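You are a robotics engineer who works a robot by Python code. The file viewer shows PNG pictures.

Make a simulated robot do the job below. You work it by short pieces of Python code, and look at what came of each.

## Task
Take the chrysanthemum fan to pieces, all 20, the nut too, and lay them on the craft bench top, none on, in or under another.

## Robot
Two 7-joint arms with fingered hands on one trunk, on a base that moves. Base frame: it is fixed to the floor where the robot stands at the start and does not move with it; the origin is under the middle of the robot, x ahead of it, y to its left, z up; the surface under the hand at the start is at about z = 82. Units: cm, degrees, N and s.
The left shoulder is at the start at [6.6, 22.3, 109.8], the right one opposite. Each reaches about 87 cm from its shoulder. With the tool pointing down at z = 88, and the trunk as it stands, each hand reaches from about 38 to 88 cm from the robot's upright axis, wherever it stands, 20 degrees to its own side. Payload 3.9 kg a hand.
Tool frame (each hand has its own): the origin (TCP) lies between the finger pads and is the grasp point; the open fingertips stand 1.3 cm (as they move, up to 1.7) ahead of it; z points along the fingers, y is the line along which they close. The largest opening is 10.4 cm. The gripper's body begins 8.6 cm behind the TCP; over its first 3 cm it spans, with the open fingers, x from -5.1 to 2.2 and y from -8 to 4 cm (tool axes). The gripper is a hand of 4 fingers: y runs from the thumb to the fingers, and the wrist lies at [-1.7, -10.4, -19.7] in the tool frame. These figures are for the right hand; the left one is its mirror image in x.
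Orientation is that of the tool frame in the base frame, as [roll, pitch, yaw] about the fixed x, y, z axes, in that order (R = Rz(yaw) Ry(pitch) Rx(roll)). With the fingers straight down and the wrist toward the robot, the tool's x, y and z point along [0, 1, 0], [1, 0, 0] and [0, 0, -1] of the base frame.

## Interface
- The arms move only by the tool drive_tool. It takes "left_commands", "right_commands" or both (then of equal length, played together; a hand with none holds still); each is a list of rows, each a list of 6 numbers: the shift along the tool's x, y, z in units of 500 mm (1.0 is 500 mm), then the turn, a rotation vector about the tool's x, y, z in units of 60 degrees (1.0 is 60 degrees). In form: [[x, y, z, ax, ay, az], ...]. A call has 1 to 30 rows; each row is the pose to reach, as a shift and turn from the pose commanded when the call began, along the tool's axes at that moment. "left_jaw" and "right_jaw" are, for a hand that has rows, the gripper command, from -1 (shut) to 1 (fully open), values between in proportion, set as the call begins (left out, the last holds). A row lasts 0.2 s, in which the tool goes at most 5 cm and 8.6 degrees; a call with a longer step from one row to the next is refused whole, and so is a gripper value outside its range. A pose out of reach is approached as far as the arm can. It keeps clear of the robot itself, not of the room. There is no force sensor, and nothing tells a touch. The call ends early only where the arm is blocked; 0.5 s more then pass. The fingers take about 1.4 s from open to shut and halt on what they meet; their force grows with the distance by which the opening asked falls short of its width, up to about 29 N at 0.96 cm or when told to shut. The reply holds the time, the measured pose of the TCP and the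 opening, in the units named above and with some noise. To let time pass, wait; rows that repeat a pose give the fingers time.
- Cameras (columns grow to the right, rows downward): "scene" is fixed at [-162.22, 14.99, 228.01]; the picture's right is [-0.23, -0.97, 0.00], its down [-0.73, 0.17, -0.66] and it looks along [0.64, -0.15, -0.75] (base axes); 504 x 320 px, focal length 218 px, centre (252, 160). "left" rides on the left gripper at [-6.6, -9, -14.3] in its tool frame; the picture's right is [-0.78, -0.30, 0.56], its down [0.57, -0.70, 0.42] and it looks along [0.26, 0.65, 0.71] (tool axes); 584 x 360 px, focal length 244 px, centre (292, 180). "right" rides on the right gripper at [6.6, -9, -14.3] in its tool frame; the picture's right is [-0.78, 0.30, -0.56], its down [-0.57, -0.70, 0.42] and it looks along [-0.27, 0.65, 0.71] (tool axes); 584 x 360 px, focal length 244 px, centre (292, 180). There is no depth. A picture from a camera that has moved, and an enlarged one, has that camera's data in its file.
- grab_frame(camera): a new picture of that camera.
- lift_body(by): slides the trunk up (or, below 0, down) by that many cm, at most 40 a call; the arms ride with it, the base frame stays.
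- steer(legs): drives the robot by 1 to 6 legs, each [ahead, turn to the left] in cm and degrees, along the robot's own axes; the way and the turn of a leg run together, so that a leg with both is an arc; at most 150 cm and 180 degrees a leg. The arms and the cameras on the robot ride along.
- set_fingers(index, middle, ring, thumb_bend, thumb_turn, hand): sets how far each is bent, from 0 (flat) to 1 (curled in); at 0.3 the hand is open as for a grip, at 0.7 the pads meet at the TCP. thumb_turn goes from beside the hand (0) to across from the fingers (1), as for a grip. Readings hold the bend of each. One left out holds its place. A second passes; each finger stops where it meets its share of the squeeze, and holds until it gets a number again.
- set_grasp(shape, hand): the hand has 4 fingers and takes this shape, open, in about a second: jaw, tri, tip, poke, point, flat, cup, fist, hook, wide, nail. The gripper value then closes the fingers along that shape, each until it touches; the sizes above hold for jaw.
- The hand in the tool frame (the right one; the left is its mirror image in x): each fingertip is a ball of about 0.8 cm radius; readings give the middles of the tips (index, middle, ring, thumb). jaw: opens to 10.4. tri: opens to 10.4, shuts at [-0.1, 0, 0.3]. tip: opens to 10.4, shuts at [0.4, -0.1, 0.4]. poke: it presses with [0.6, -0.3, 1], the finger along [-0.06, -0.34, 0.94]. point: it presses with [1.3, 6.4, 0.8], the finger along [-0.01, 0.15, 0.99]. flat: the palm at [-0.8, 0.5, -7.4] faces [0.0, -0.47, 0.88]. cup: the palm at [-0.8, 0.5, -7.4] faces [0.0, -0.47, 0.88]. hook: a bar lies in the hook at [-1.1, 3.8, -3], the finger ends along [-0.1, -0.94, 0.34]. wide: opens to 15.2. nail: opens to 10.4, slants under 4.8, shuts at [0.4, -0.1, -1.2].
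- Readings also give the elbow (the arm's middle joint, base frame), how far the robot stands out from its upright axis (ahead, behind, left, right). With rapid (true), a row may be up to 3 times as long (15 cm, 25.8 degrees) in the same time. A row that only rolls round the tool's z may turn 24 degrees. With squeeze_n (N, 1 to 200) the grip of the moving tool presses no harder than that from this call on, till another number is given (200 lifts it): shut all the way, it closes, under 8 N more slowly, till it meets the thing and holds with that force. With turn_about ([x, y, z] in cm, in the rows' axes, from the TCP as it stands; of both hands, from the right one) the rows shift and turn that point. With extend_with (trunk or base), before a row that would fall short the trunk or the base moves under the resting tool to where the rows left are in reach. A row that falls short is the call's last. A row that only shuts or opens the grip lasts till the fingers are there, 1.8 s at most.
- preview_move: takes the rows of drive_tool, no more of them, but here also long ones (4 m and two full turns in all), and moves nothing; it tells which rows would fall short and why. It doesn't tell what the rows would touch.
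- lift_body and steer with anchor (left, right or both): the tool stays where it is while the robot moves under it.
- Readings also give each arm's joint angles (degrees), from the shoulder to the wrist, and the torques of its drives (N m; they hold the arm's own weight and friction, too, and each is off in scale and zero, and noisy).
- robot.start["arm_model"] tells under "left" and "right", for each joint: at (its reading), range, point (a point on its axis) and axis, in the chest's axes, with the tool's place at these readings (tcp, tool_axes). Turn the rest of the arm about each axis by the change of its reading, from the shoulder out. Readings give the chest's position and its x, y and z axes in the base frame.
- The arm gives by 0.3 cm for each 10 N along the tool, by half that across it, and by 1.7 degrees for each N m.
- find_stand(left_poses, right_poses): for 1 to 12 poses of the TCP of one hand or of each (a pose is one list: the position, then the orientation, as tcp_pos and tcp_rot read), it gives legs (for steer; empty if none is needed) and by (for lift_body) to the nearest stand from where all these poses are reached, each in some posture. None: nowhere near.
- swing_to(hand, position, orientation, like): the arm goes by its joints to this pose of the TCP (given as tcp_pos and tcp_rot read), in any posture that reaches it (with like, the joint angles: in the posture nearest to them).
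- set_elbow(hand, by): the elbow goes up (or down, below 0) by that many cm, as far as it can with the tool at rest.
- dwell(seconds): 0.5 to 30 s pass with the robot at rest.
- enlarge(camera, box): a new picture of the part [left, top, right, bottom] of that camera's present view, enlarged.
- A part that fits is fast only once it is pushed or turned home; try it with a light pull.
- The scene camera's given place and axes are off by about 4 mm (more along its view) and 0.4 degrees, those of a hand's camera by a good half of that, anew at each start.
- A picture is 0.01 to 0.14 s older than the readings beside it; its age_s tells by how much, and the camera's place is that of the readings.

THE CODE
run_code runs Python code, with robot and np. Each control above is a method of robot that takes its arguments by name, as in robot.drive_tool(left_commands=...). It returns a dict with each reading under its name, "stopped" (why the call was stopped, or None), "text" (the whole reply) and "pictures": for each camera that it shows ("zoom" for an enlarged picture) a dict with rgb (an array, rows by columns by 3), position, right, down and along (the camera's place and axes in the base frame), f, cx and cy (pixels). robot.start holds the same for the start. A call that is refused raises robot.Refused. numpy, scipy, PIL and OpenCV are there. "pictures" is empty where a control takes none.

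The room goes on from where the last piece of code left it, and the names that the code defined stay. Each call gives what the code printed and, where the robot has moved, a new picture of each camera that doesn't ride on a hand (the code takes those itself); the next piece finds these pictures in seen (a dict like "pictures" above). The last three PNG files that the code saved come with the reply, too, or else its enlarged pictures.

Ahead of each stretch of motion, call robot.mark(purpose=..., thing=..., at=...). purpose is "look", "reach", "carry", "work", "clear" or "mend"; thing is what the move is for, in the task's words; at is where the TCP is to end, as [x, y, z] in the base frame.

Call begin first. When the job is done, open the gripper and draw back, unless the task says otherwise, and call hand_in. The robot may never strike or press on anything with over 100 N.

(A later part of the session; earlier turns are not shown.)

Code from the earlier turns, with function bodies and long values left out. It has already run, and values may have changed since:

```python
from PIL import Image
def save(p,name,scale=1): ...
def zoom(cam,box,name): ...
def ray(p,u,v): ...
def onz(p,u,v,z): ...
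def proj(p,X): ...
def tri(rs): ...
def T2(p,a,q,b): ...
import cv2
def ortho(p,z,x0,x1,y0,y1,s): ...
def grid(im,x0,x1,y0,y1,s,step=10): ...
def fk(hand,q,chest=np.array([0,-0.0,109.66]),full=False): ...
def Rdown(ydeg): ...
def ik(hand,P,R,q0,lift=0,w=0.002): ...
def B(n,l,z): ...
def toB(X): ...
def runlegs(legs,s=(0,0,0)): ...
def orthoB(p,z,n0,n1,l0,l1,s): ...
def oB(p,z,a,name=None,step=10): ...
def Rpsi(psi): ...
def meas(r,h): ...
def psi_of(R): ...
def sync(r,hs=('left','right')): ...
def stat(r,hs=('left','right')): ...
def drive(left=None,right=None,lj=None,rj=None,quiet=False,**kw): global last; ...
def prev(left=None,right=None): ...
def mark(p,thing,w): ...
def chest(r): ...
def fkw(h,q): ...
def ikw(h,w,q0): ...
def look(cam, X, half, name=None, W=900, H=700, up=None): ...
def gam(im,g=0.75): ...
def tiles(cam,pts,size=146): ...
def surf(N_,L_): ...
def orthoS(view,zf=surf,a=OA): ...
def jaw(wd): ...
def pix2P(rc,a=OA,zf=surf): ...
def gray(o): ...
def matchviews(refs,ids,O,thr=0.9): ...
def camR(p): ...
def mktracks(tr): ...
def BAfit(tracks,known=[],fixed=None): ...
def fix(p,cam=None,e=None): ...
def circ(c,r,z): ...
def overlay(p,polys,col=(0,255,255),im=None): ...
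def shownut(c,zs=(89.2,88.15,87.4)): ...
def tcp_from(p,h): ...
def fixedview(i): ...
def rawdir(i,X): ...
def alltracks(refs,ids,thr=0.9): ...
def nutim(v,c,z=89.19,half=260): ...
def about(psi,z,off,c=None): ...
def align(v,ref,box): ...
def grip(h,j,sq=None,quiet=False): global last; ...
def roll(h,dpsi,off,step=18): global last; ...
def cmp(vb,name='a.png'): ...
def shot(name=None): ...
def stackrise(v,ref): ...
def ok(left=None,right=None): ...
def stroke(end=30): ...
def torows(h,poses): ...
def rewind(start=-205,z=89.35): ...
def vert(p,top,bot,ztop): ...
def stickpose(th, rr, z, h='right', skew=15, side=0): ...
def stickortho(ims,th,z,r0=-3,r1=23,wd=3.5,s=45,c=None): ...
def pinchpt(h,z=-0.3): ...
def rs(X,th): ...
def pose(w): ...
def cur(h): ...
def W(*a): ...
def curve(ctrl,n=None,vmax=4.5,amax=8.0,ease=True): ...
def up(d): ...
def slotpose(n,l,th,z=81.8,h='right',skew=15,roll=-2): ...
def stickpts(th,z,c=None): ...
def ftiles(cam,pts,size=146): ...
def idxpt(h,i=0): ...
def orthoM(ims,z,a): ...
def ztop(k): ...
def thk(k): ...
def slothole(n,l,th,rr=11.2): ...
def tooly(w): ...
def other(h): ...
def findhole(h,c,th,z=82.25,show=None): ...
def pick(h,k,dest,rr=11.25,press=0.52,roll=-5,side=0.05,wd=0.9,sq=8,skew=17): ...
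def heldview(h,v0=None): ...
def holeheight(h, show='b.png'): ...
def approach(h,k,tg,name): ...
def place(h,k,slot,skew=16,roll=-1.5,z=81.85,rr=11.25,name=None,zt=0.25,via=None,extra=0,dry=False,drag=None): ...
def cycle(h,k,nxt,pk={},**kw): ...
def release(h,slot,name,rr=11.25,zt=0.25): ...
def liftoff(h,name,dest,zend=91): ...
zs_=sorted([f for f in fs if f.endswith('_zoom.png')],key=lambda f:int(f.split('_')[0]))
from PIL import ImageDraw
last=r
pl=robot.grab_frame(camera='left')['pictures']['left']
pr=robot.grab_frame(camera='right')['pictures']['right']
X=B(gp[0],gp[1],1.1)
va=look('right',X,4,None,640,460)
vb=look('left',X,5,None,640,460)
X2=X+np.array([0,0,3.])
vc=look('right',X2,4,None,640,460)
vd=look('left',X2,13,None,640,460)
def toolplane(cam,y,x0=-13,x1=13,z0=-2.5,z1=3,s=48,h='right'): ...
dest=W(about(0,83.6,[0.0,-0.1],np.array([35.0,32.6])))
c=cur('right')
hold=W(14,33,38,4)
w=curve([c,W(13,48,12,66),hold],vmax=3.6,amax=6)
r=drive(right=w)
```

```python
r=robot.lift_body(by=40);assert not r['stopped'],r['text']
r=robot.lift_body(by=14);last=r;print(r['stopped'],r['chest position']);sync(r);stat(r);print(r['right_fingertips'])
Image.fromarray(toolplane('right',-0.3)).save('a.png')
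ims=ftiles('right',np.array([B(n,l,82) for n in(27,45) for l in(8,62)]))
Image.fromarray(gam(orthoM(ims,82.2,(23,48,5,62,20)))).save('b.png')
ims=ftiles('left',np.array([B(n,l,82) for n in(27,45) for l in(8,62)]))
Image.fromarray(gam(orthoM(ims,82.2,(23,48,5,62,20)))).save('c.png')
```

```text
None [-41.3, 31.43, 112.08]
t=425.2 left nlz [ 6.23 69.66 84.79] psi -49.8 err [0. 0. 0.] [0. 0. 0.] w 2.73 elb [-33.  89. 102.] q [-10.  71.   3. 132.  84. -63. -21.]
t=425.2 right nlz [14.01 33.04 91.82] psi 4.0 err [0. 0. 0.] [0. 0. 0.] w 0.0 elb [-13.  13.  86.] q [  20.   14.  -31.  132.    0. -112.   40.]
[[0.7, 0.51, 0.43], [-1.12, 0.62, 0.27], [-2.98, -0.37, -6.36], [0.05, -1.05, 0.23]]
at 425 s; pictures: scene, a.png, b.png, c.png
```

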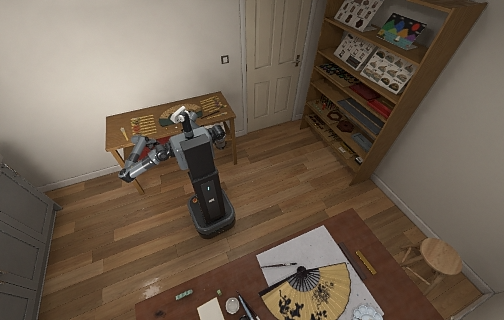

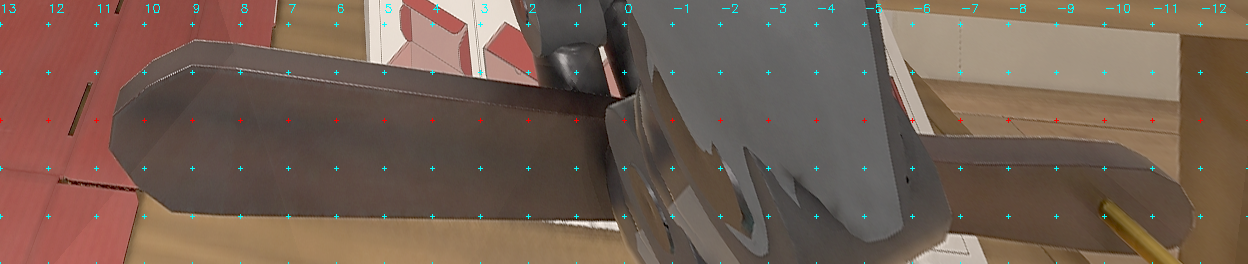

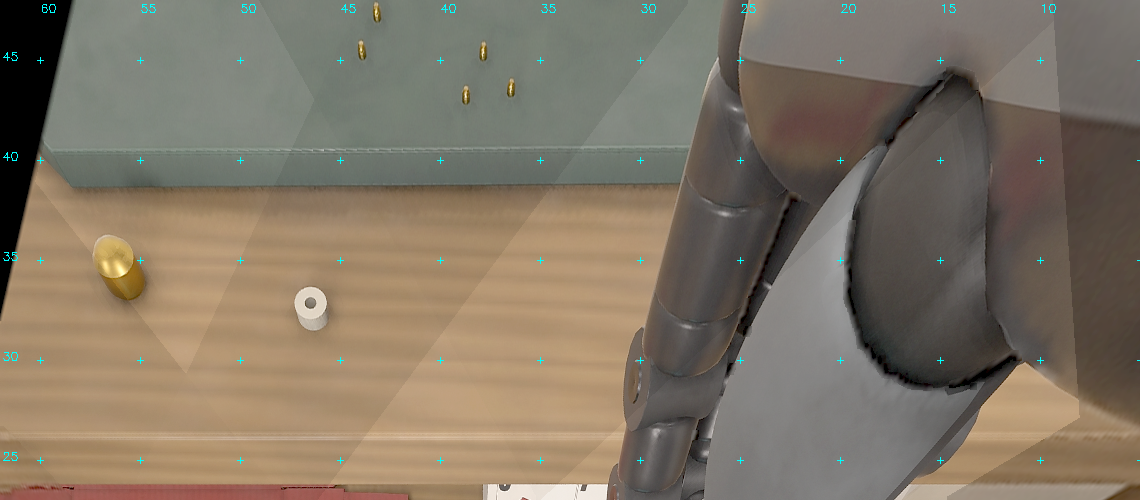

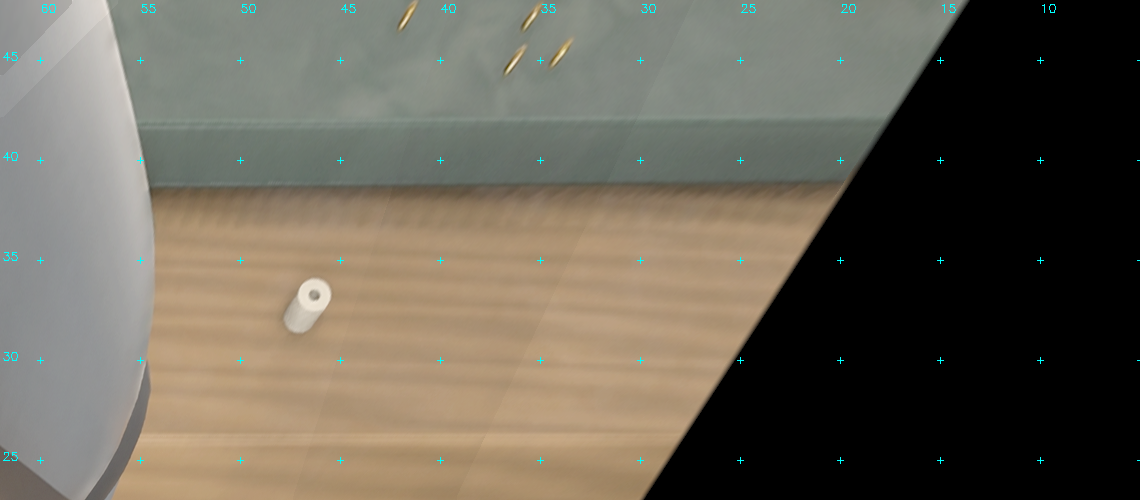

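```python
for pi_ in (-2,2):
    Pq,Rq,_=pose(W(34.6,32.8,83.65,0.5,0,pi_));print(pi_,toB(Pq+Rq@np.array([-9.5,-0.4,2.0])).round(2),toB(Pq+Rq@np.array([9.3,-0.4,1.25])).round(2))
best=min((-2,2),key=lambda p_:abs(np.subtract(*[ (pose(W(34.6,32.8,83.65,0.5,0,p_))[1]@np.array(t))[2] for t in ([-9.5,-0.4,2.0],[9.3,-0.4,1.25])])))
dest=W(34.6,32.8,83.65,0.5,-2,best);c=cur('right')
w=curve([c,dest+up(7),dest+up(7),dest+up(1.8)],vmax=3.5)+[dest+up(0.6),dest]
print(np.round(w,1));assert ok(right=w)
mark('mend','bottom guard (back to the bench top)',dest)
r=drive(right=w);print(r['right_fingertips'])
v1=look('right',B(33,31,82.8),14,None,1200,600);v2=look('left',B(33,33,82.8),14,None,1200,500)
Image.fromarray(gam(np.vstack([v1['rgb'],v2['rgb']]))).save('a.png')
```

```text
-2 [34.28 23.23 81.98] [34.12 42.05 82.08]
2 [34.28 23.37 81.32] [34.12 42.13 82.73]
[[15.7 33.  91.7  3.7  0.1  0. ]
 [19.2 33.  91.5  3.1 -0.3 -0.4]
 [22.6 32.9 91.3  2.5 -0.7 -0.7]
 [26.  32.9 91.1  2.  -1.  -1.1]
 [29.4 32.9 90.7  1.4 -1.4 -1.4]
 [32.8 32.8 89.9  0.8 -1.8 -1.8]
 [34.6 32.8 87.2  0.5 -2.  -2. ]
 [34.6 32.8 85.4  0.5 -2.  -2. ]
 [34.6 32.8 84.2  0.5 -2.  -2. ]
 [34.6 32.8 83.6  0.5 -2.  -2. ]]
t=427.5 right nlz [34.42 32.73 83.91] psi 0.6 err [-0.18 -0.07  0.26] [-0.   -0.2  -0.04] w 0.0 elb [-5. 15. 91.] q [ 38.  14. -26.  85.   5. -81.  38.]
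[[0.7, 0.51, 0.43], [-1.12, 0.62, 0.27], [-2.98, -0.37, -6.36], [0.05, -1.05, 0.23]]
at 427 s; pictures: scene, a.png
```

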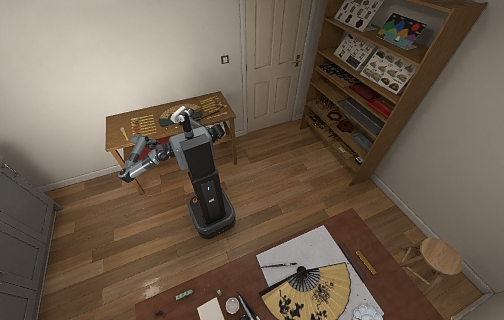

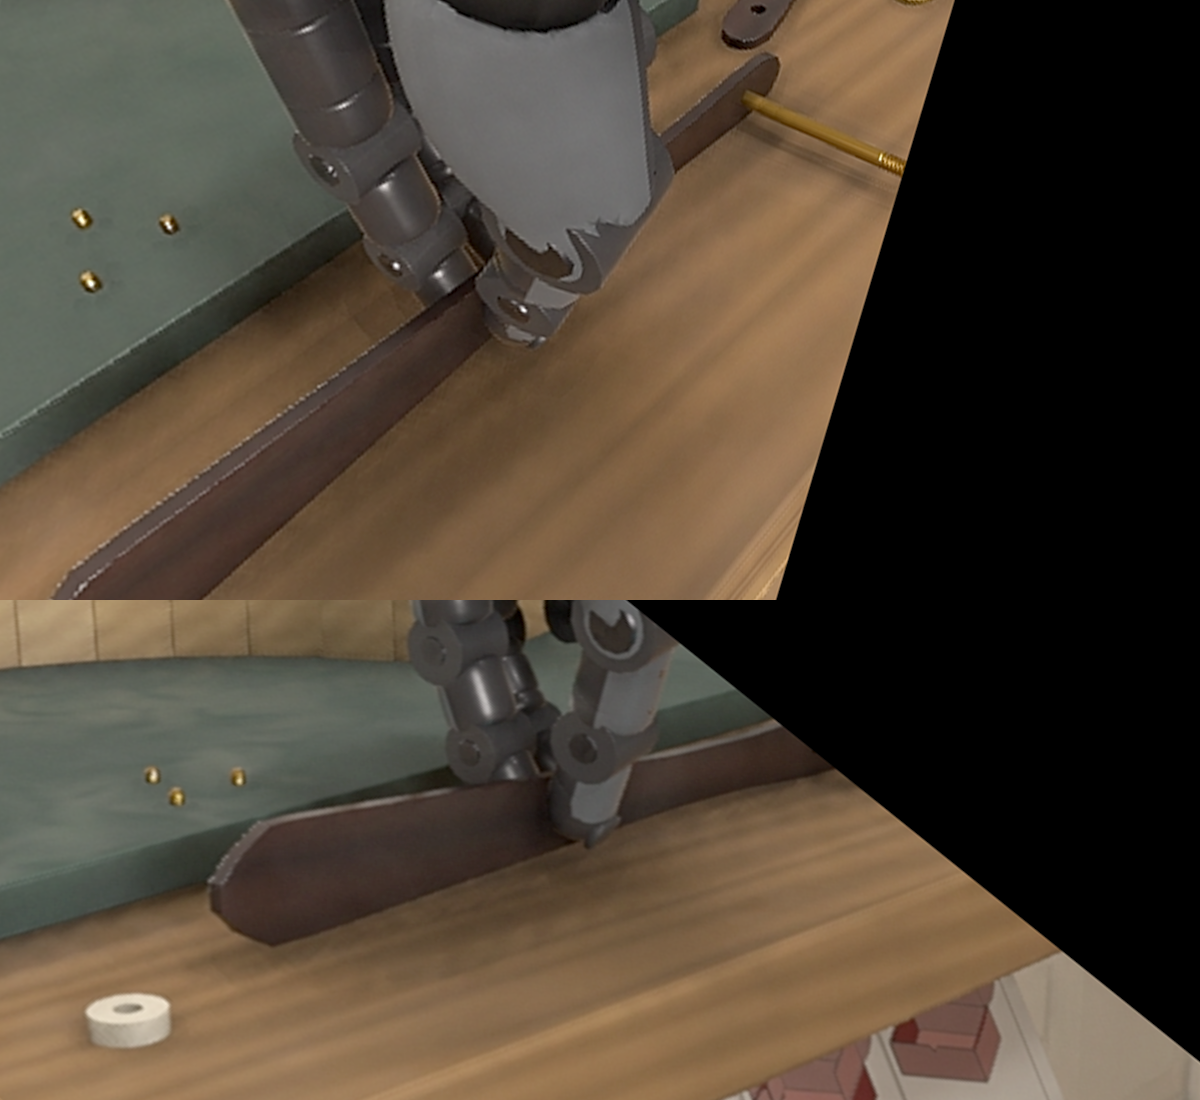

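```python
P,R=meas(last,'right')
Xa=P+R@np.array([9.5,-0.5,0.5]);Xb=P+R@np.array([-9.5,-0.5,1.0])
va=look('right',Xa,3.5,None,640,480);vb=look('left',Xa,3.5,None,640,480);vc=look('right',Xb+R@np.array([0,-2,0]),5,None,640,480)
Image.fromarray(gam(np.vstack([np.hstack([va['rgb'],vb['rgb']]),np.hstack([vc['rgb'],0*vc['rgb']])]))).save('a.png')
```

```text
at 427 s; pictures: a.png
```

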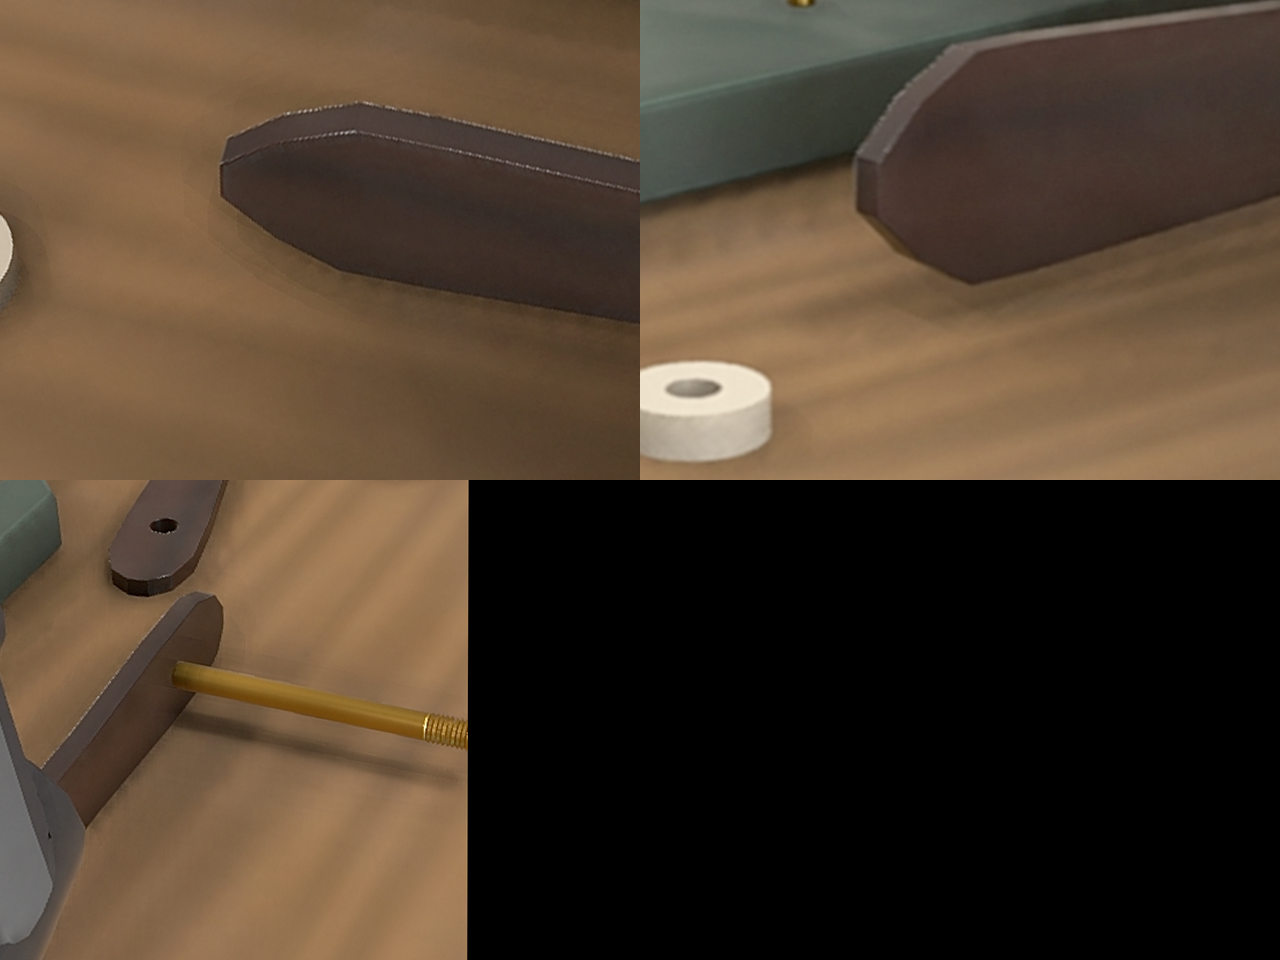

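```python
Xq,e=tri([ray(fix(va,'right'),342,270),ray(fix(vb,'left'),334,284)]);print(toB(Xq),e)
gap=toB(Xq)[2]-82;dz=float(np.clip(gap*0.5+0.05,0.15,0.35));print(gap,dz)
c=cur('right');s=c-up(dz);s[4]=-4.5
r=drive(right=[s])
mark('clear','bottom guard',s+up(6))
r=grip('right',jaw(2.4))
v1=look('right',B(33,31,82.8),14,None,1200,600);v2=look('left',B(33,36,82.8),12,None,1200,500)
Image.fromarray(gam(np.vstack([v1['rgb'],v2['rgb']]))).save('a.png')
```

```text
[33.73 42.09 82.28] [np.float64(0.05349134494323243), np.float64(0.053491344943246345)]
0.2776831606214927 0.18884158031074633
t=428.0 right nlz [34.46 32.7  83.72] psi 0.7 err [-0.14 -0.1   0.26] [-0.3   0.   -0.08] w 0.0 elb [-6. 15. 91.] q [ 36.  15. -27.  87.   2. -79.  40.]
t=429.4 right nlz [34.52 32.77 83.6 ] psi 0.7 err [-0.08 -0.03  0.14] [-0.2   0.   -0.08] w 2.27 elb [-6. 15. 91.] q [ 36.  15. -27.  87.   2. -79.  40.]
  tips [[0.86, 1.93, 0.4], [-1.09, 1.98, 0.5], [-3.01, -0.66, -5.53], [-0.08, -2.07, 0.33]] [0.6, 0.61, 0.96, 0.61, 1.0]
at 429 s; pictures: scene, a.png
```

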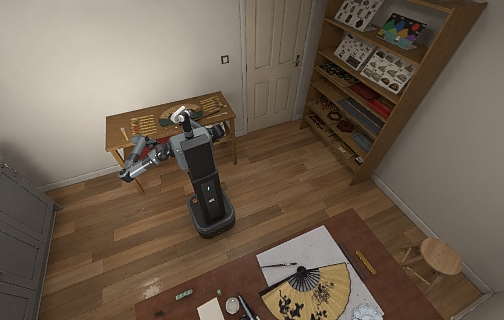

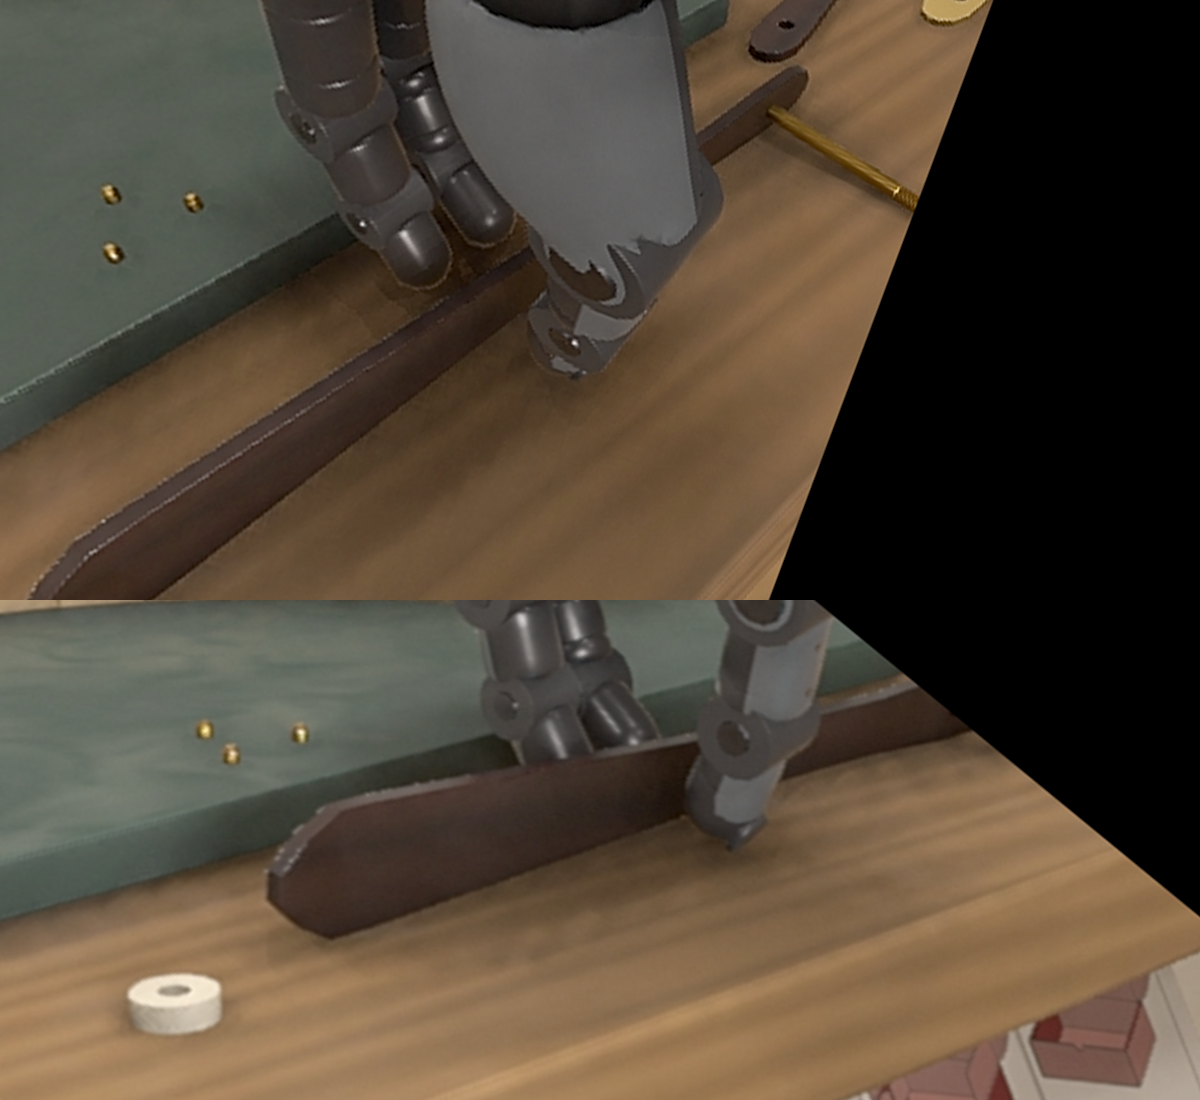

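```python
c=cur('right');end=W(18,30,102,0,-4.5,0)
mark('clear','bottom guard',end)
w0=[c+up(1.0),c+up(3.2)]
w=w0+curve([c+up(3.2),c+up(14),end],vmax=4.2)[1:]
assert ok(right=w)
r=drive(right=w[:3],quiet=True)
r=drive(right=w[3:],left=[cur('left')]*len(w[3:]),rj=1,lj=1)
look('scene',B(52,48,82),72,'a.png',1280,700)
pl=robot.grab_frame(camera='left')['pictures']['left'];pr=robot.grab_frame(camera='right')['pictures']['right']
Image.fromarray(gam(np.hstack([np.asarray(pl['rgb']),np.asarray(pr['rgb'])]))).save('b.png')
```

```text
Traceback (most recent call last):
  File "code144", line 6, in <module>
    r=drive(right=w[:3],quiet=True)
  File "code9", line 47, in drive
    r=robot.drive_tool(**a);last=r
Refused: row 3 steps farther than a row can; nothing moved
at 429 s; pictures: scene
```

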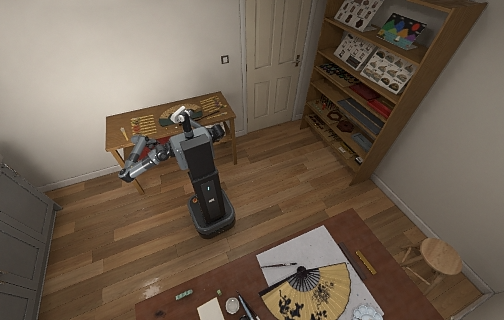

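```python
c=cur('right')
w0=[c+up(1.0),c+up(3.0),c+up(5.0)]
w1=curve([c+up(5.0),c+up(14),end],vmax=4.2)
assert ok(right=w0+w1)
r=drive(right=w0,quiet=True)
r=drive(right=w1,left=[cur('left')]*len(w1),rj=1,lj=1)
look('scene',B(52,48,82),72,'a.png',1280,700)
pl=robot.grab_frame(camera='left')['pictures']['left'];pr=robot.grab_frame(camera='right')['pictures']['right']
Image.fromarray(gam(np.hstack([np.asarray(pl['rgb']),np.asarray(pr['rgb'])]))).save('b.png')
```

```text
t=432.7 left nlz [ 6.12 69.56 84.96] psi -49.8 err [-0.11 -0.1   0.17] [-0.   0.1 -0. ] w 9.88 elb [-33.  89. 102.] q [-10.  71.   3. 132.  84. -63. -21.]
t=432.7 right nlz [ 17.74  30.03 101.8 ] psi 0.1 err [-0.26  0.03 -0.2 ] [-0.2  -0.19 -0.12] w 10.1 elb [-4.  5. 96.] q [  40.   36.  -27.  133.   26. -115.   57.]
at 433 s; pictures: scene, a.png, b.png
```

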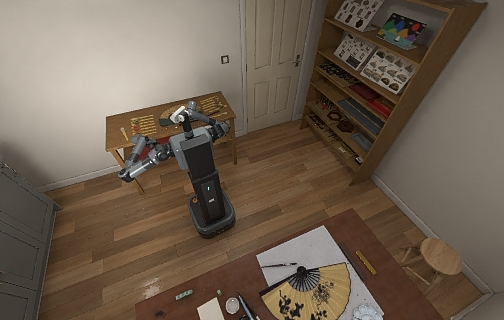

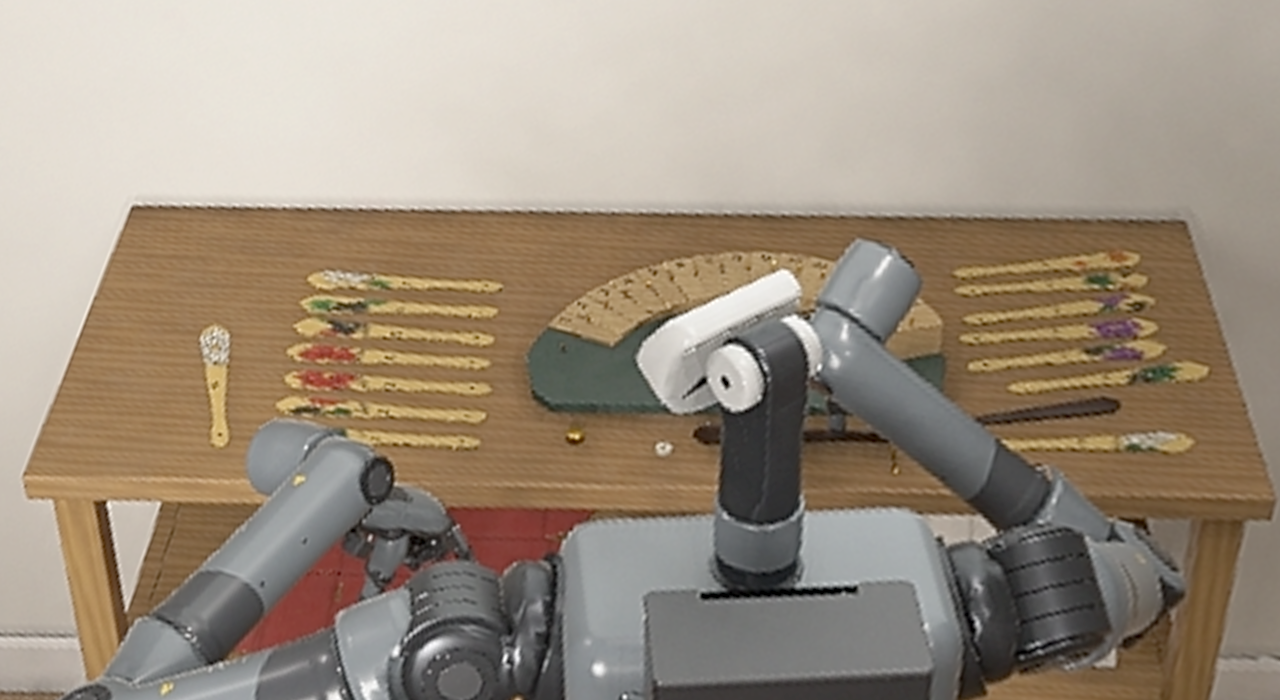

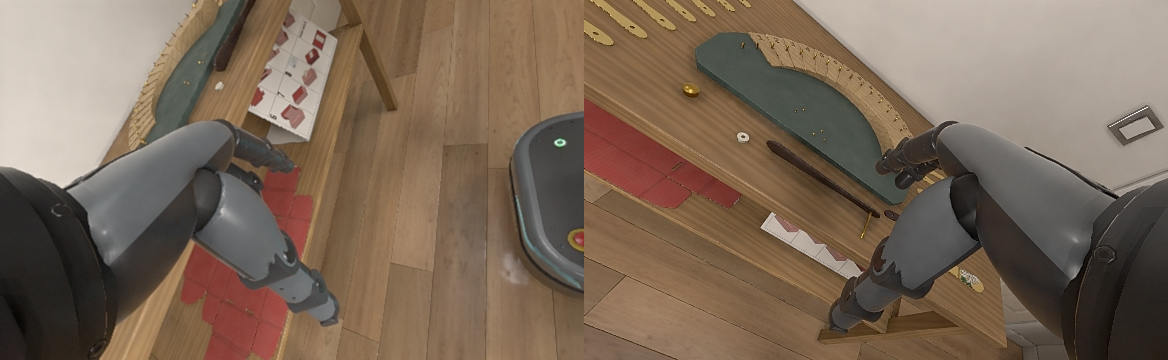

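```python
def ztiles(cam,pts,size):
    p=robot.grab_frame(camera=cam)['pictures'][cam];H,Wd=p['rgb'].shape[:2];uv=proj(p,pts)
    u0,v0=uv.min(0);u1,v1_=uv.max(0);hh=size*H/Wd;out=[]
    for u in np.linspace(u0,max(u0,u1-size),max(1,int(np.ceil((u1-u0)/size*1.1)))):
        for v in np.linspace(v0,max(v0,v1_-hh),max(1,int(np.ceil((v1_-v0)/hh*1.1)))):
            out.append(robot.enlarge(camera=cam,box=[int(u),int(v),int(u)+size,int(v+hh)])['pictures']['zoom'])
    return out
vL=look('scene',B(50,82,82),26,None,640,480);vR=look('scene',B(52,2,82),26,None,640,480)
Image.fromarray(gam(np.hstack([vL['rgb'],vR['rgb']]))).save('a.png')
ims=ftiles('right',np.array([B(n,l,82) for n in(27,70) for l in(10,70)]))
Image.fromarray(gam(orthoM(ims,82.2,(23,72,8,72,18)))).save('b.png')
sel=[f for f in zs_ if int(f.split('_')[0])<110]
S=Image.new('RGB',(1280,1000))
for i,f in enumerate(sel[:25]):
    t=Image.fromarray(gam(np.asarray(Image.open('pics/'+f).convert('RGB')))).resize((256,160))
    ImageDraw.Draw(t).text((2,2),f.split('_')[0],fill=(255,0,0));S.paste(t,(256*(i%5),160*(i//5)))
S.crop((0,0,1280,800)).save('c.png')
```

```text
at 433 s; pictures: a.png, b.png, c.png
```

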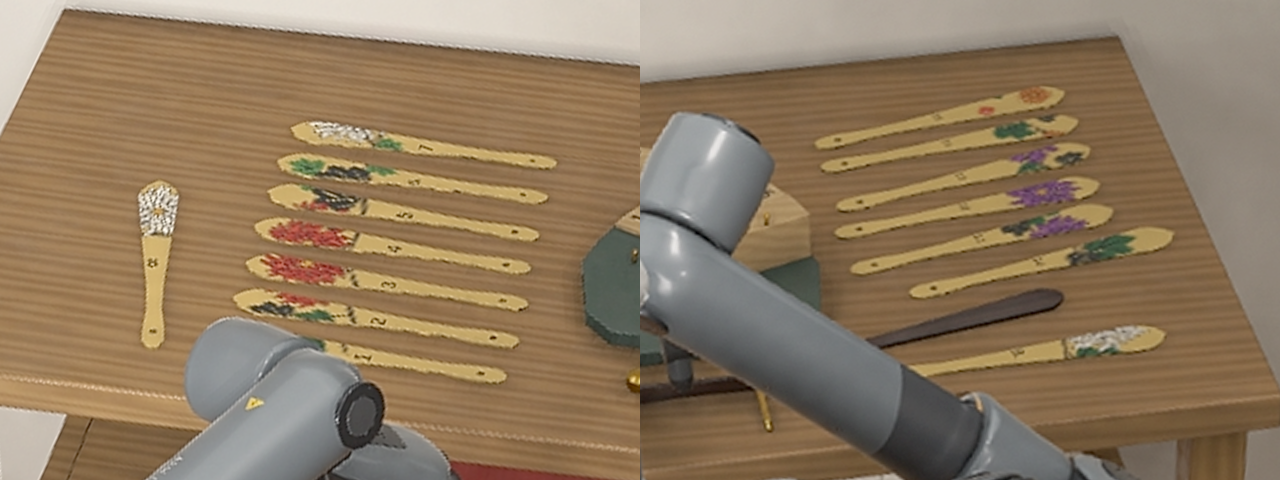

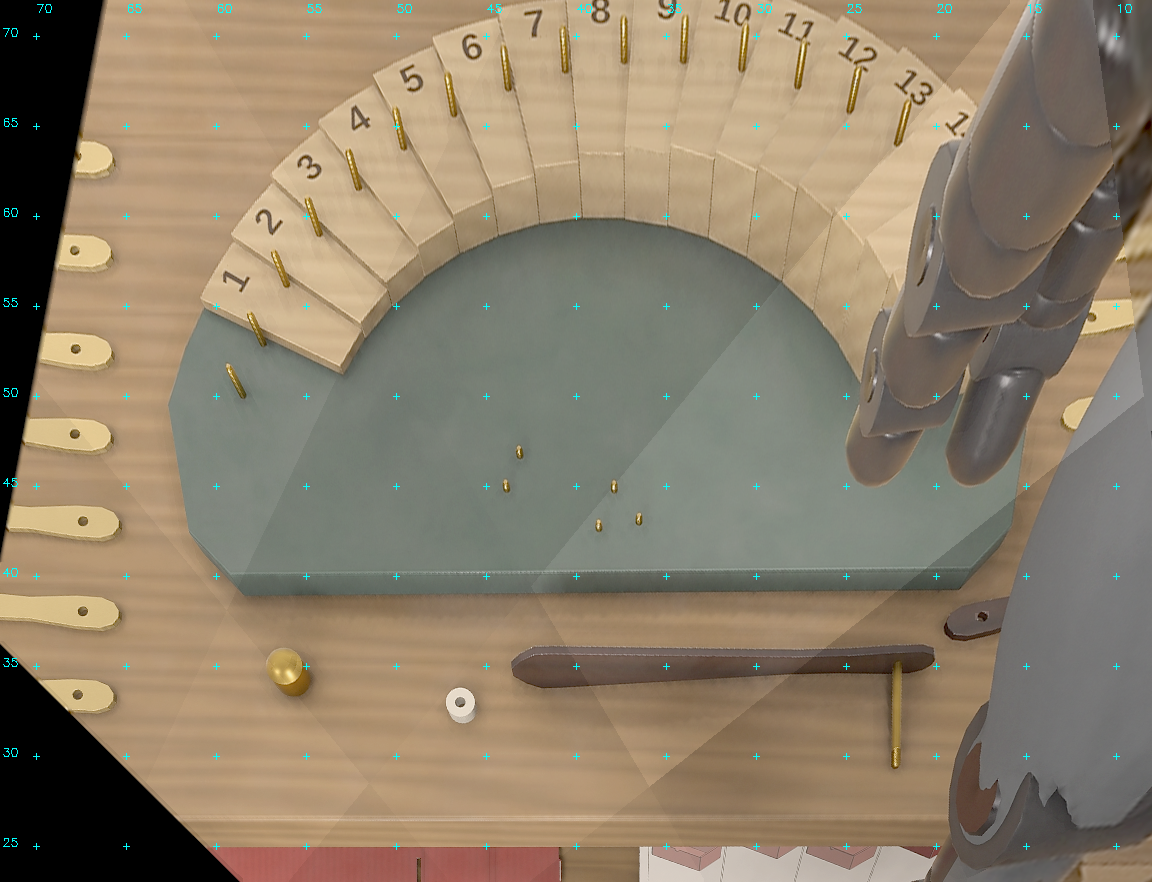

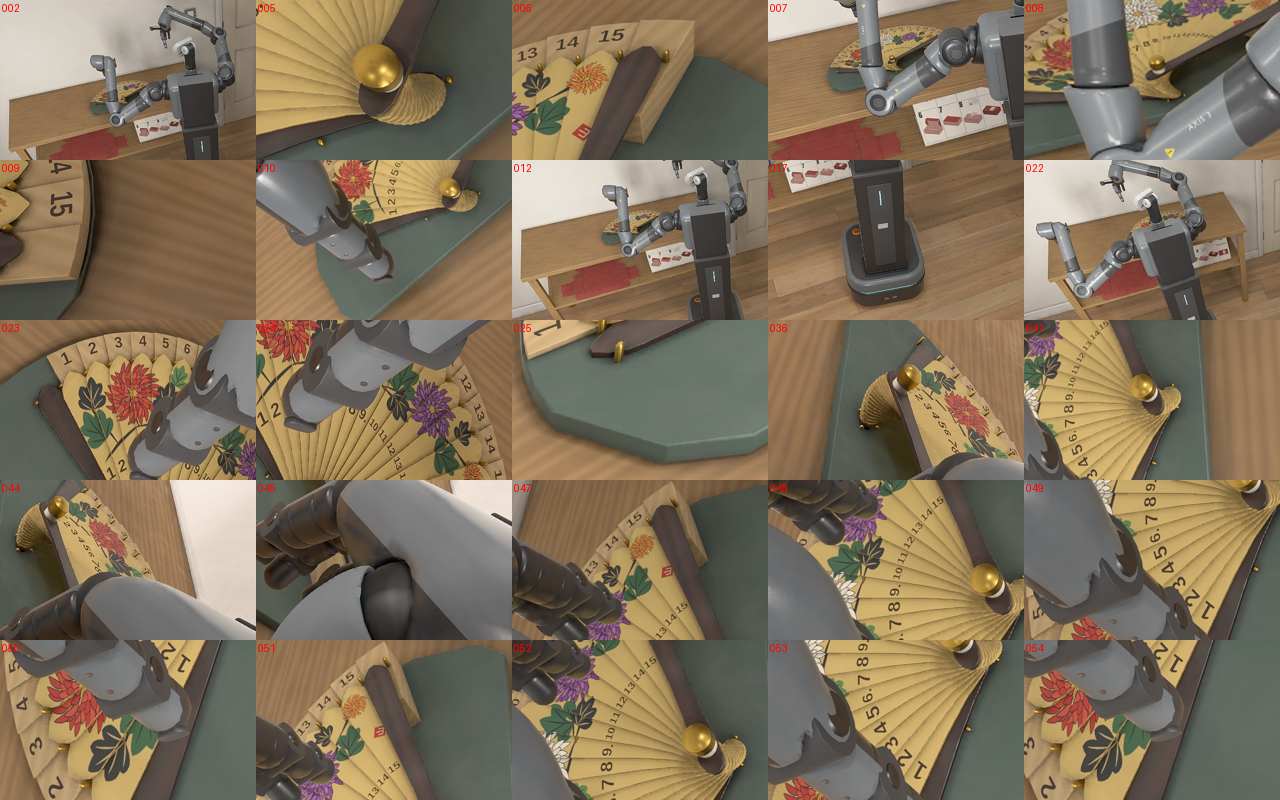

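Request:
hand_in()

```text
Handed in.
```

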